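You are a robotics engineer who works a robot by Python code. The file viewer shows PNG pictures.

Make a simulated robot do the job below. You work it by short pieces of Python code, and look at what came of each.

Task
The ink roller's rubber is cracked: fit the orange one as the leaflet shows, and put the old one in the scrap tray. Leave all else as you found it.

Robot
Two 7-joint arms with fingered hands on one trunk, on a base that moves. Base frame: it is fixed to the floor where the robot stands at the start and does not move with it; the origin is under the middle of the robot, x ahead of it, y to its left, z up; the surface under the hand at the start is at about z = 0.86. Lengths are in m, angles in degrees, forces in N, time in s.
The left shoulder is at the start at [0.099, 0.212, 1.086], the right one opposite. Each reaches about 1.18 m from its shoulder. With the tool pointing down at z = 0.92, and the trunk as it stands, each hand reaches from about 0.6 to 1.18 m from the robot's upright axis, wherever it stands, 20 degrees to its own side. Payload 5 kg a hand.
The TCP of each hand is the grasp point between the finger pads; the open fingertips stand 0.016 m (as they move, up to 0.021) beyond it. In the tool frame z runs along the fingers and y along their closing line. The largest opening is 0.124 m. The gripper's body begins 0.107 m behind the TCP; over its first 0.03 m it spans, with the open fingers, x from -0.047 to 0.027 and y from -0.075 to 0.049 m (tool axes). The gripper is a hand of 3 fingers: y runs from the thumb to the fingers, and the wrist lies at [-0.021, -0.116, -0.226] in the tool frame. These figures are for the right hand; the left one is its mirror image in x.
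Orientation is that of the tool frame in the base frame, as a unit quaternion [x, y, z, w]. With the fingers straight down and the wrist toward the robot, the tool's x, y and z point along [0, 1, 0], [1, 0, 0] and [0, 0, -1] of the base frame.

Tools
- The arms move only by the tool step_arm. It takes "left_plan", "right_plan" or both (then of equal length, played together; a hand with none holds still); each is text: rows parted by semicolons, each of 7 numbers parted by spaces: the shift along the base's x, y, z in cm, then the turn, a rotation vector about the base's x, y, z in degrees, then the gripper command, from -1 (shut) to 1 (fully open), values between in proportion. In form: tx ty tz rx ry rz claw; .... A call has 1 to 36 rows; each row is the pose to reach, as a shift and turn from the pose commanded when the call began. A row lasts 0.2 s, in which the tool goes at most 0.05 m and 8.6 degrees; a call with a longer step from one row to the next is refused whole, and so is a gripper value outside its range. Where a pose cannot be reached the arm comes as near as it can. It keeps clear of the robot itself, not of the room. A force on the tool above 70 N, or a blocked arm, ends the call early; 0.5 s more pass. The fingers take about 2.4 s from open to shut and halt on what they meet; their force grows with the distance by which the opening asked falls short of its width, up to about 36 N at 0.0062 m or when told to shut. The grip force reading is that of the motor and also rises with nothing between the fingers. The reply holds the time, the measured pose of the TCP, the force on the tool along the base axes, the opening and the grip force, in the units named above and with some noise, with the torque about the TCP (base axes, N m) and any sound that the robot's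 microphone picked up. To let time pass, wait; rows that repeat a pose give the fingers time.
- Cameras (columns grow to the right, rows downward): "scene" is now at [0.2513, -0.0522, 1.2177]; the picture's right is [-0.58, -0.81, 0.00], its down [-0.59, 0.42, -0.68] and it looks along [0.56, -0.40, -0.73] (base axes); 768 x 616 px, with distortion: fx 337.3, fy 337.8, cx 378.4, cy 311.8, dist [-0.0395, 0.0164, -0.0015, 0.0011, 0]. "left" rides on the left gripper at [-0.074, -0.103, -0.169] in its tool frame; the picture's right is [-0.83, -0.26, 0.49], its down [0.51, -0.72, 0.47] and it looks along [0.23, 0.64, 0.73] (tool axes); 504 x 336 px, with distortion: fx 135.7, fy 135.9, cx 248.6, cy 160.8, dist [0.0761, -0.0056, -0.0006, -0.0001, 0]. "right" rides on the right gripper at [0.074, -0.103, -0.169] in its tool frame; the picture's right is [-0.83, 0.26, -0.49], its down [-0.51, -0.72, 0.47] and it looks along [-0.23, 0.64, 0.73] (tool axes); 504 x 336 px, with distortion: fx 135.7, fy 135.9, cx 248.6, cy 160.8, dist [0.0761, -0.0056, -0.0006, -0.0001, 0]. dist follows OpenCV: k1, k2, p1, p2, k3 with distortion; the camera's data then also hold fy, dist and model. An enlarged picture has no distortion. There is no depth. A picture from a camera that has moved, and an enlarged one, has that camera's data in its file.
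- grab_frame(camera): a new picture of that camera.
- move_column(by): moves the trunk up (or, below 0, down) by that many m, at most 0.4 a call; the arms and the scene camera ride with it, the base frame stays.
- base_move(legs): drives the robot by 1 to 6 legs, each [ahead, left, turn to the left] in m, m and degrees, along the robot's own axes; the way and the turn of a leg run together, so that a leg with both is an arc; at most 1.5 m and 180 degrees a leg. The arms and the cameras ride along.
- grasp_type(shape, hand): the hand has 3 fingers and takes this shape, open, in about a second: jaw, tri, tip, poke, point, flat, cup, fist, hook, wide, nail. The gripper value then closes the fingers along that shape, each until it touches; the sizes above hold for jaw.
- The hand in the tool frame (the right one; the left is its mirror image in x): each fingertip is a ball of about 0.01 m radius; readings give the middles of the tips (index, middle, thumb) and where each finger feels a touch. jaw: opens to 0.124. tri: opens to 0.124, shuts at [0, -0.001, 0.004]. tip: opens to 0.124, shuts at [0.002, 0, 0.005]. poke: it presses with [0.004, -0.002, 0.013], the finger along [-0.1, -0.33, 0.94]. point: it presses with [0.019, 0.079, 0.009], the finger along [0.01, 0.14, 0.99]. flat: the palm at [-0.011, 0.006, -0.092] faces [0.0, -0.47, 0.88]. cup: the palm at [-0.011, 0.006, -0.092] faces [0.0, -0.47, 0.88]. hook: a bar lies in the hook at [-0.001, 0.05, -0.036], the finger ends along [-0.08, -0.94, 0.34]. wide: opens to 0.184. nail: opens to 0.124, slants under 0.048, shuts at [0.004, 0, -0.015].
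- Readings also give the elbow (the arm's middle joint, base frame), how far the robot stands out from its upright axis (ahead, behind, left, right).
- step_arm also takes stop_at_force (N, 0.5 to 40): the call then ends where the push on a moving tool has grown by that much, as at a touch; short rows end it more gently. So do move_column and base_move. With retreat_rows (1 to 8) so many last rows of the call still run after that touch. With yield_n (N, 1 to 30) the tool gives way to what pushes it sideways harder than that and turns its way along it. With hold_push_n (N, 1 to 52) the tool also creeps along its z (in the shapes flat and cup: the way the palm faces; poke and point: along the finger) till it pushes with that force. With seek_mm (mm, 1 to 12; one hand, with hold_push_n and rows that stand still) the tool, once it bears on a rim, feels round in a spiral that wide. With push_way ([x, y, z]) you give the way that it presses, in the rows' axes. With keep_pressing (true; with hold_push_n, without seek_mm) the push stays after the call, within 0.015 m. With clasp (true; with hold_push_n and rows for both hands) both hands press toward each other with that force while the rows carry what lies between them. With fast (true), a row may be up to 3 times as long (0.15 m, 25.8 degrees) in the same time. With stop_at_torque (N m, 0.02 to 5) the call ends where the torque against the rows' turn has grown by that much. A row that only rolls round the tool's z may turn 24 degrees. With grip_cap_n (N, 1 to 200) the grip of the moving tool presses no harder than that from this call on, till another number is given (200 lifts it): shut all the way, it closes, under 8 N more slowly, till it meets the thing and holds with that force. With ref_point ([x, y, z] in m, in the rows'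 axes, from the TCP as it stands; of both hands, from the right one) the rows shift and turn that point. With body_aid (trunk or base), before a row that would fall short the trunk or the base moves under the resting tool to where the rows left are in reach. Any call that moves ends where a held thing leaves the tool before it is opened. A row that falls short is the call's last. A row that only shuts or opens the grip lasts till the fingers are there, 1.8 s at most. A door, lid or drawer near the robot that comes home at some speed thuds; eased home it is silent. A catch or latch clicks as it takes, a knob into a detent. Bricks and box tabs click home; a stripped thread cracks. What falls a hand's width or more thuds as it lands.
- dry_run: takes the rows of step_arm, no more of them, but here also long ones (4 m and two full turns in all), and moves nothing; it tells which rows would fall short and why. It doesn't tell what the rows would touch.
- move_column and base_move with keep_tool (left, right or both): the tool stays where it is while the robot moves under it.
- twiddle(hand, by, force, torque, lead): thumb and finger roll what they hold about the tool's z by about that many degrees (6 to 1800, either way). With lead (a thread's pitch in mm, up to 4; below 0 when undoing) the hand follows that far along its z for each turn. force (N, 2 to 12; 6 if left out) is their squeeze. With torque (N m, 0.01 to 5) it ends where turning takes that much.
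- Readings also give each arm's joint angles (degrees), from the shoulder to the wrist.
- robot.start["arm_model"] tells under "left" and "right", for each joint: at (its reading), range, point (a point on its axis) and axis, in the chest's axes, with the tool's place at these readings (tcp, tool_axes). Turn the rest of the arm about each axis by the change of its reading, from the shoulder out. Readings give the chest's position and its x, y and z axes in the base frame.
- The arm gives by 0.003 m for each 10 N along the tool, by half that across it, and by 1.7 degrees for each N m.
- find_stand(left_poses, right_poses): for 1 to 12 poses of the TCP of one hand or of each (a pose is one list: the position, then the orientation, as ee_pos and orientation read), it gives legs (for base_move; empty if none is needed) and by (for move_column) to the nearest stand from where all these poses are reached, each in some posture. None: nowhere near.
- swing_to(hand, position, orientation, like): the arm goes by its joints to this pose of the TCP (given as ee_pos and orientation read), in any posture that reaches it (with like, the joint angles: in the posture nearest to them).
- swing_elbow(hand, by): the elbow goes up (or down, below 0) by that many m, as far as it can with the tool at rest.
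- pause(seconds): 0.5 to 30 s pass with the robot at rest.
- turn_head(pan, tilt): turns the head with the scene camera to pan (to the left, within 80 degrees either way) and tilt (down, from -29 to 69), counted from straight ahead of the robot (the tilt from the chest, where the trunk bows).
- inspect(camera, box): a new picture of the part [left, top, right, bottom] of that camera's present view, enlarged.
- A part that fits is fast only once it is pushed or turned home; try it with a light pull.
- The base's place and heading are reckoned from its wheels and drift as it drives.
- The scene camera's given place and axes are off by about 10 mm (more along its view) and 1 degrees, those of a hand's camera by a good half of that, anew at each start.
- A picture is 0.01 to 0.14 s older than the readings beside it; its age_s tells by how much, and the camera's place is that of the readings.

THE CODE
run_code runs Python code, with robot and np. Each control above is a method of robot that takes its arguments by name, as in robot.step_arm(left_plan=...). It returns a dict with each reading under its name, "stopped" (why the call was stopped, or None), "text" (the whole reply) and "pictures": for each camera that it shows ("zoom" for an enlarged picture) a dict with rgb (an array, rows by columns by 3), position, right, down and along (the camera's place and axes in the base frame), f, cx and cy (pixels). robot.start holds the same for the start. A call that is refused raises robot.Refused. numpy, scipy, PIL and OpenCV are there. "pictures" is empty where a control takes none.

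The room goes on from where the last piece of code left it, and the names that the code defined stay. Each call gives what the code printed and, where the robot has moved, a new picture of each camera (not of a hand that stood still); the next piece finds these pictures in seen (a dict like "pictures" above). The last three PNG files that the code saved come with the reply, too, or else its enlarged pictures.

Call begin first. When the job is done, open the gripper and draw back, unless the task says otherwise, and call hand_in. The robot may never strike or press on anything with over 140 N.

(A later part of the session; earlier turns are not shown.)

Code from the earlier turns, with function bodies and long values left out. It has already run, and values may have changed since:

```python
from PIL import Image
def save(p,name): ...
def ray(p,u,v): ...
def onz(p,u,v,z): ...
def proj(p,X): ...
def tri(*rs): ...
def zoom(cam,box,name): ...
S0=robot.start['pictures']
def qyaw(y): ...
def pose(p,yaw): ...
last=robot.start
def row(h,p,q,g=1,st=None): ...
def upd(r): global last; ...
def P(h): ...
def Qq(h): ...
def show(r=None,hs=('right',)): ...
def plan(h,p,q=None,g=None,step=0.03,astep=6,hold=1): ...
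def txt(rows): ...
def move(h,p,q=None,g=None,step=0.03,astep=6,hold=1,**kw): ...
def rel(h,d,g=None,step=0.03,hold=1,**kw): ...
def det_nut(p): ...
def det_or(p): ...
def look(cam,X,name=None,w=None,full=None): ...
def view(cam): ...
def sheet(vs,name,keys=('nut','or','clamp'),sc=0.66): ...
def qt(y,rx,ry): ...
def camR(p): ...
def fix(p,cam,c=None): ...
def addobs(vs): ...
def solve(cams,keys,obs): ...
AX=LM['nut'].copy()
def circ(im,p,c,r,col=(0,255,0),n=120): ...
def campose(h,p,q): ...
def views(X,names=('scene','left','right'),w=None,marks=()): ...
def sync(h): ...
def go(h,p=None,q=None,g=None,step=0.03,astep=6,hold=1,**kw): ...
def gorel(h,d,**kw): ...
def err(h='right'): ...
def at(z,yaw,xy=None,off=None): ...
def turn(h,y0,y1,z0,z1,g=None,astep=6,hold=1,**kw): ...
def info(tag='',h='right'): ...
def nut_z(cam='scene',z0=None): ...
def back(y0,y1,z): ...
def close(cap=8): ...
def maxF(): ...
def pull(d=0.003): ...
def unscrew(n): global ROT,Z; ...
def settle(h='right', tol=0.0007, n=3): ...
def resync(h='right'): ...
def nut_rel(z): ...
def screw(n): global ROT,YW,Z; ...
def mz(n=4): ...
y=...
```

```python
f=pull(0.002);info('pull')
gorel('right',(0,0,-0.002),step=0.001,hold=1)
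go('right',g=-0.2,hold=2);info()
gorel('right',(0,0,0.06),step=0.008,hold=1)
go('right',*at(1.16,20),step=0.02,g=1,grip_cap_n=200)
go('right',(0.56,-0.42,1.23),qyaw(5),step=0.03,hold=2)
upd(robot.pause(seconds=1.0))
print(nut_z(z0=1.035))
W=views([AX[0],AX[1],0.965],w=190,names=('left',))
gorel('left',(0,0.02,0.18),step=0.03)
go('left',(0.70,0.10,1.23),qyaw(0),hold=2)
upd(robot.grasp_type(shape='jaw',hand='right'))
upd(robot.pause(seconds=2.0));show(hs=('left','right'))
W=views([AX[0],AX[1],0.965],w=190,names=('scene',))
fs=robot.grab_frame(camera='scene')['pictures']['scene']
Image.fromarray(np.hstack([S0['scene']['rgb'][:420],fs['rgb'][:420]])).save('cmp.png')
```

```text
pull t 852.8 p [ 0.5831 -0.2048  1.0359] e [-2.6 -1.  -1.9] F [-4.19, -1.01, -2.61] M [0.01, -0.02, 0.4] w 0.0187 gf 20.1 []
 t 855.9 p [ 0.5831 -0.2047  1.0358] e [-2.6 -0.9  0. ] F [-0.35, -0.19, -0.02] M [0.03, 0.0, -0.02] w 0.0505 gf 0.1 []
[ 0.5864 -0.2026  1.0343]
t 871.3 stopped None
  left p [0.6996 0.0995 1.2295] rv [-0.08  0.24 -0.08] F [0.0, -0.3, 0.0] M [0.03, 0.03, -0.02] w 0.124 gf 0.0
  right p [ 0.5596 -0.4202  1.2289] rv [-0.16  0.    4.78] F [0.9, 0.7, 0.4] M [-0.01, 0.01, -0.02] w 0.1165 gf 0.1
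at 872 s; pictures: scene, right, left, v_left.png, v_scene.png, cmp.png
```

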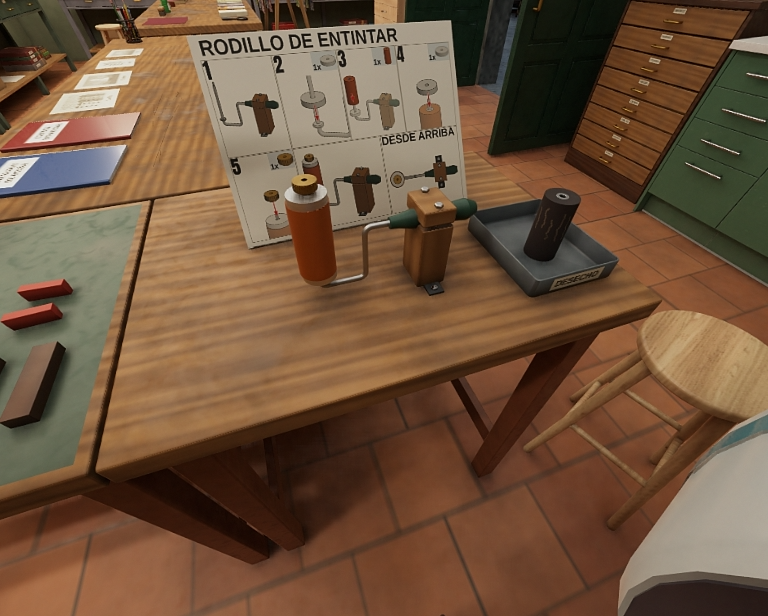

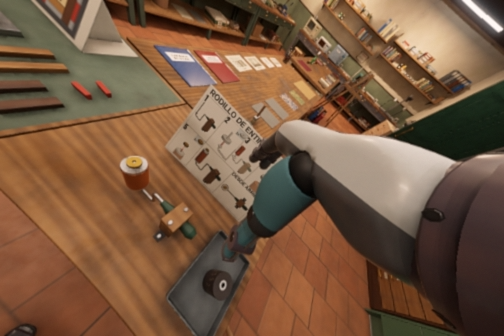

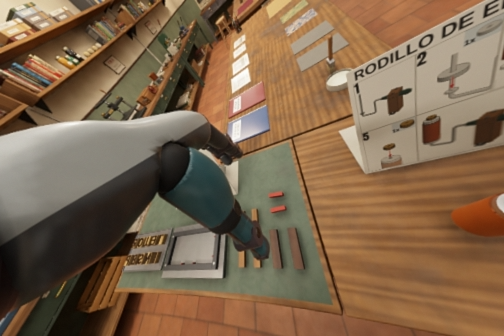

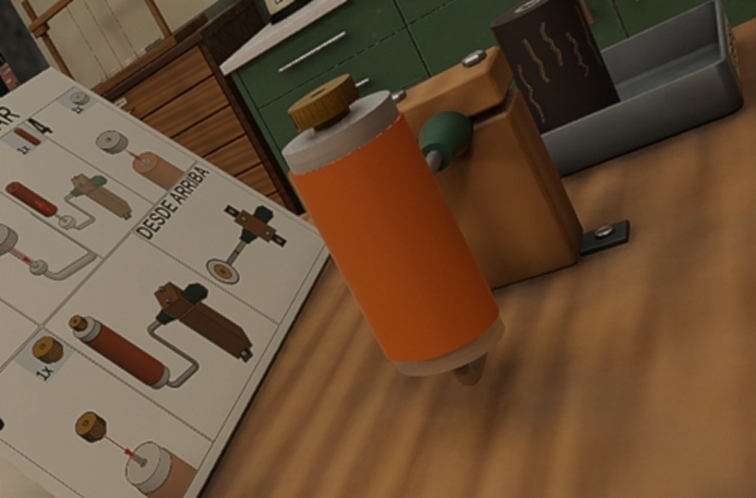

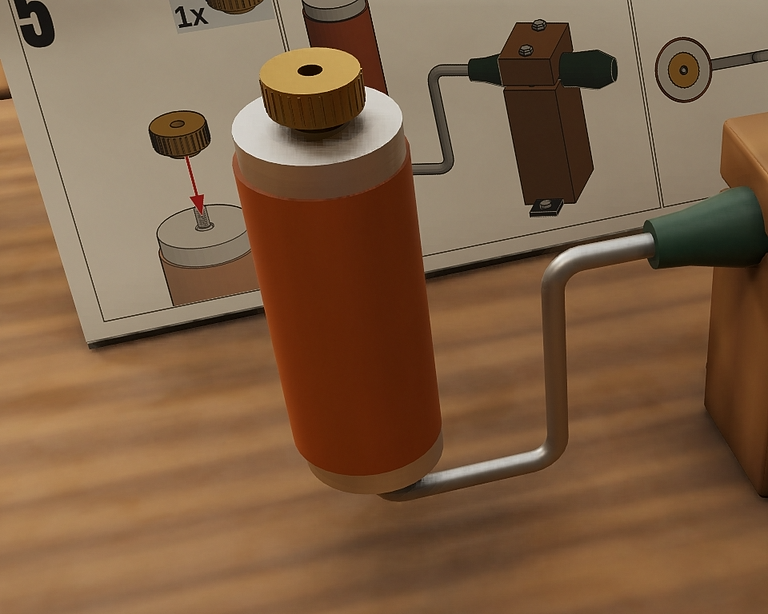

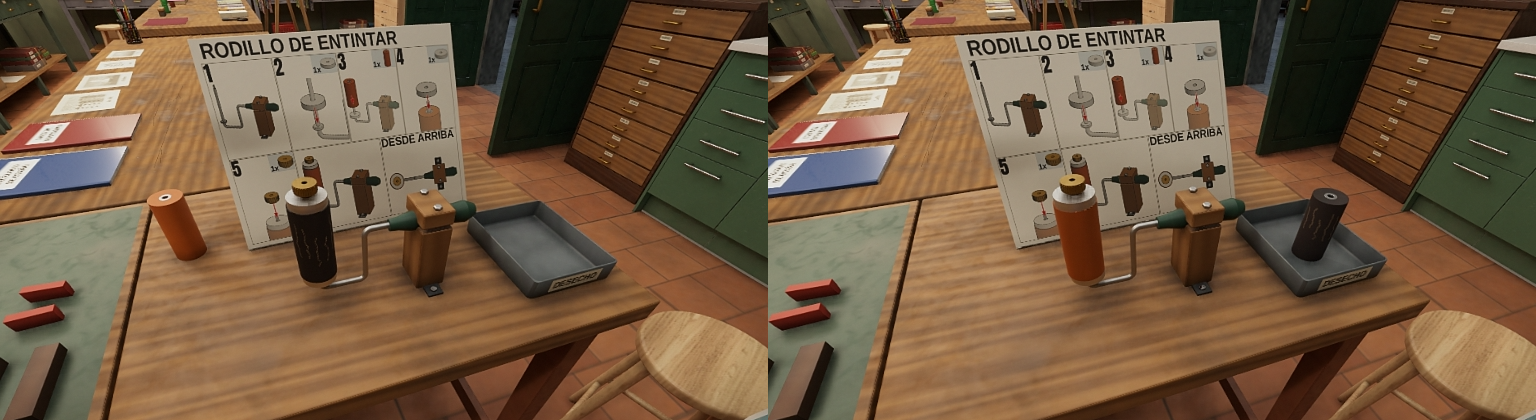

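Request:
hand_in()

```text
Handed in.
```

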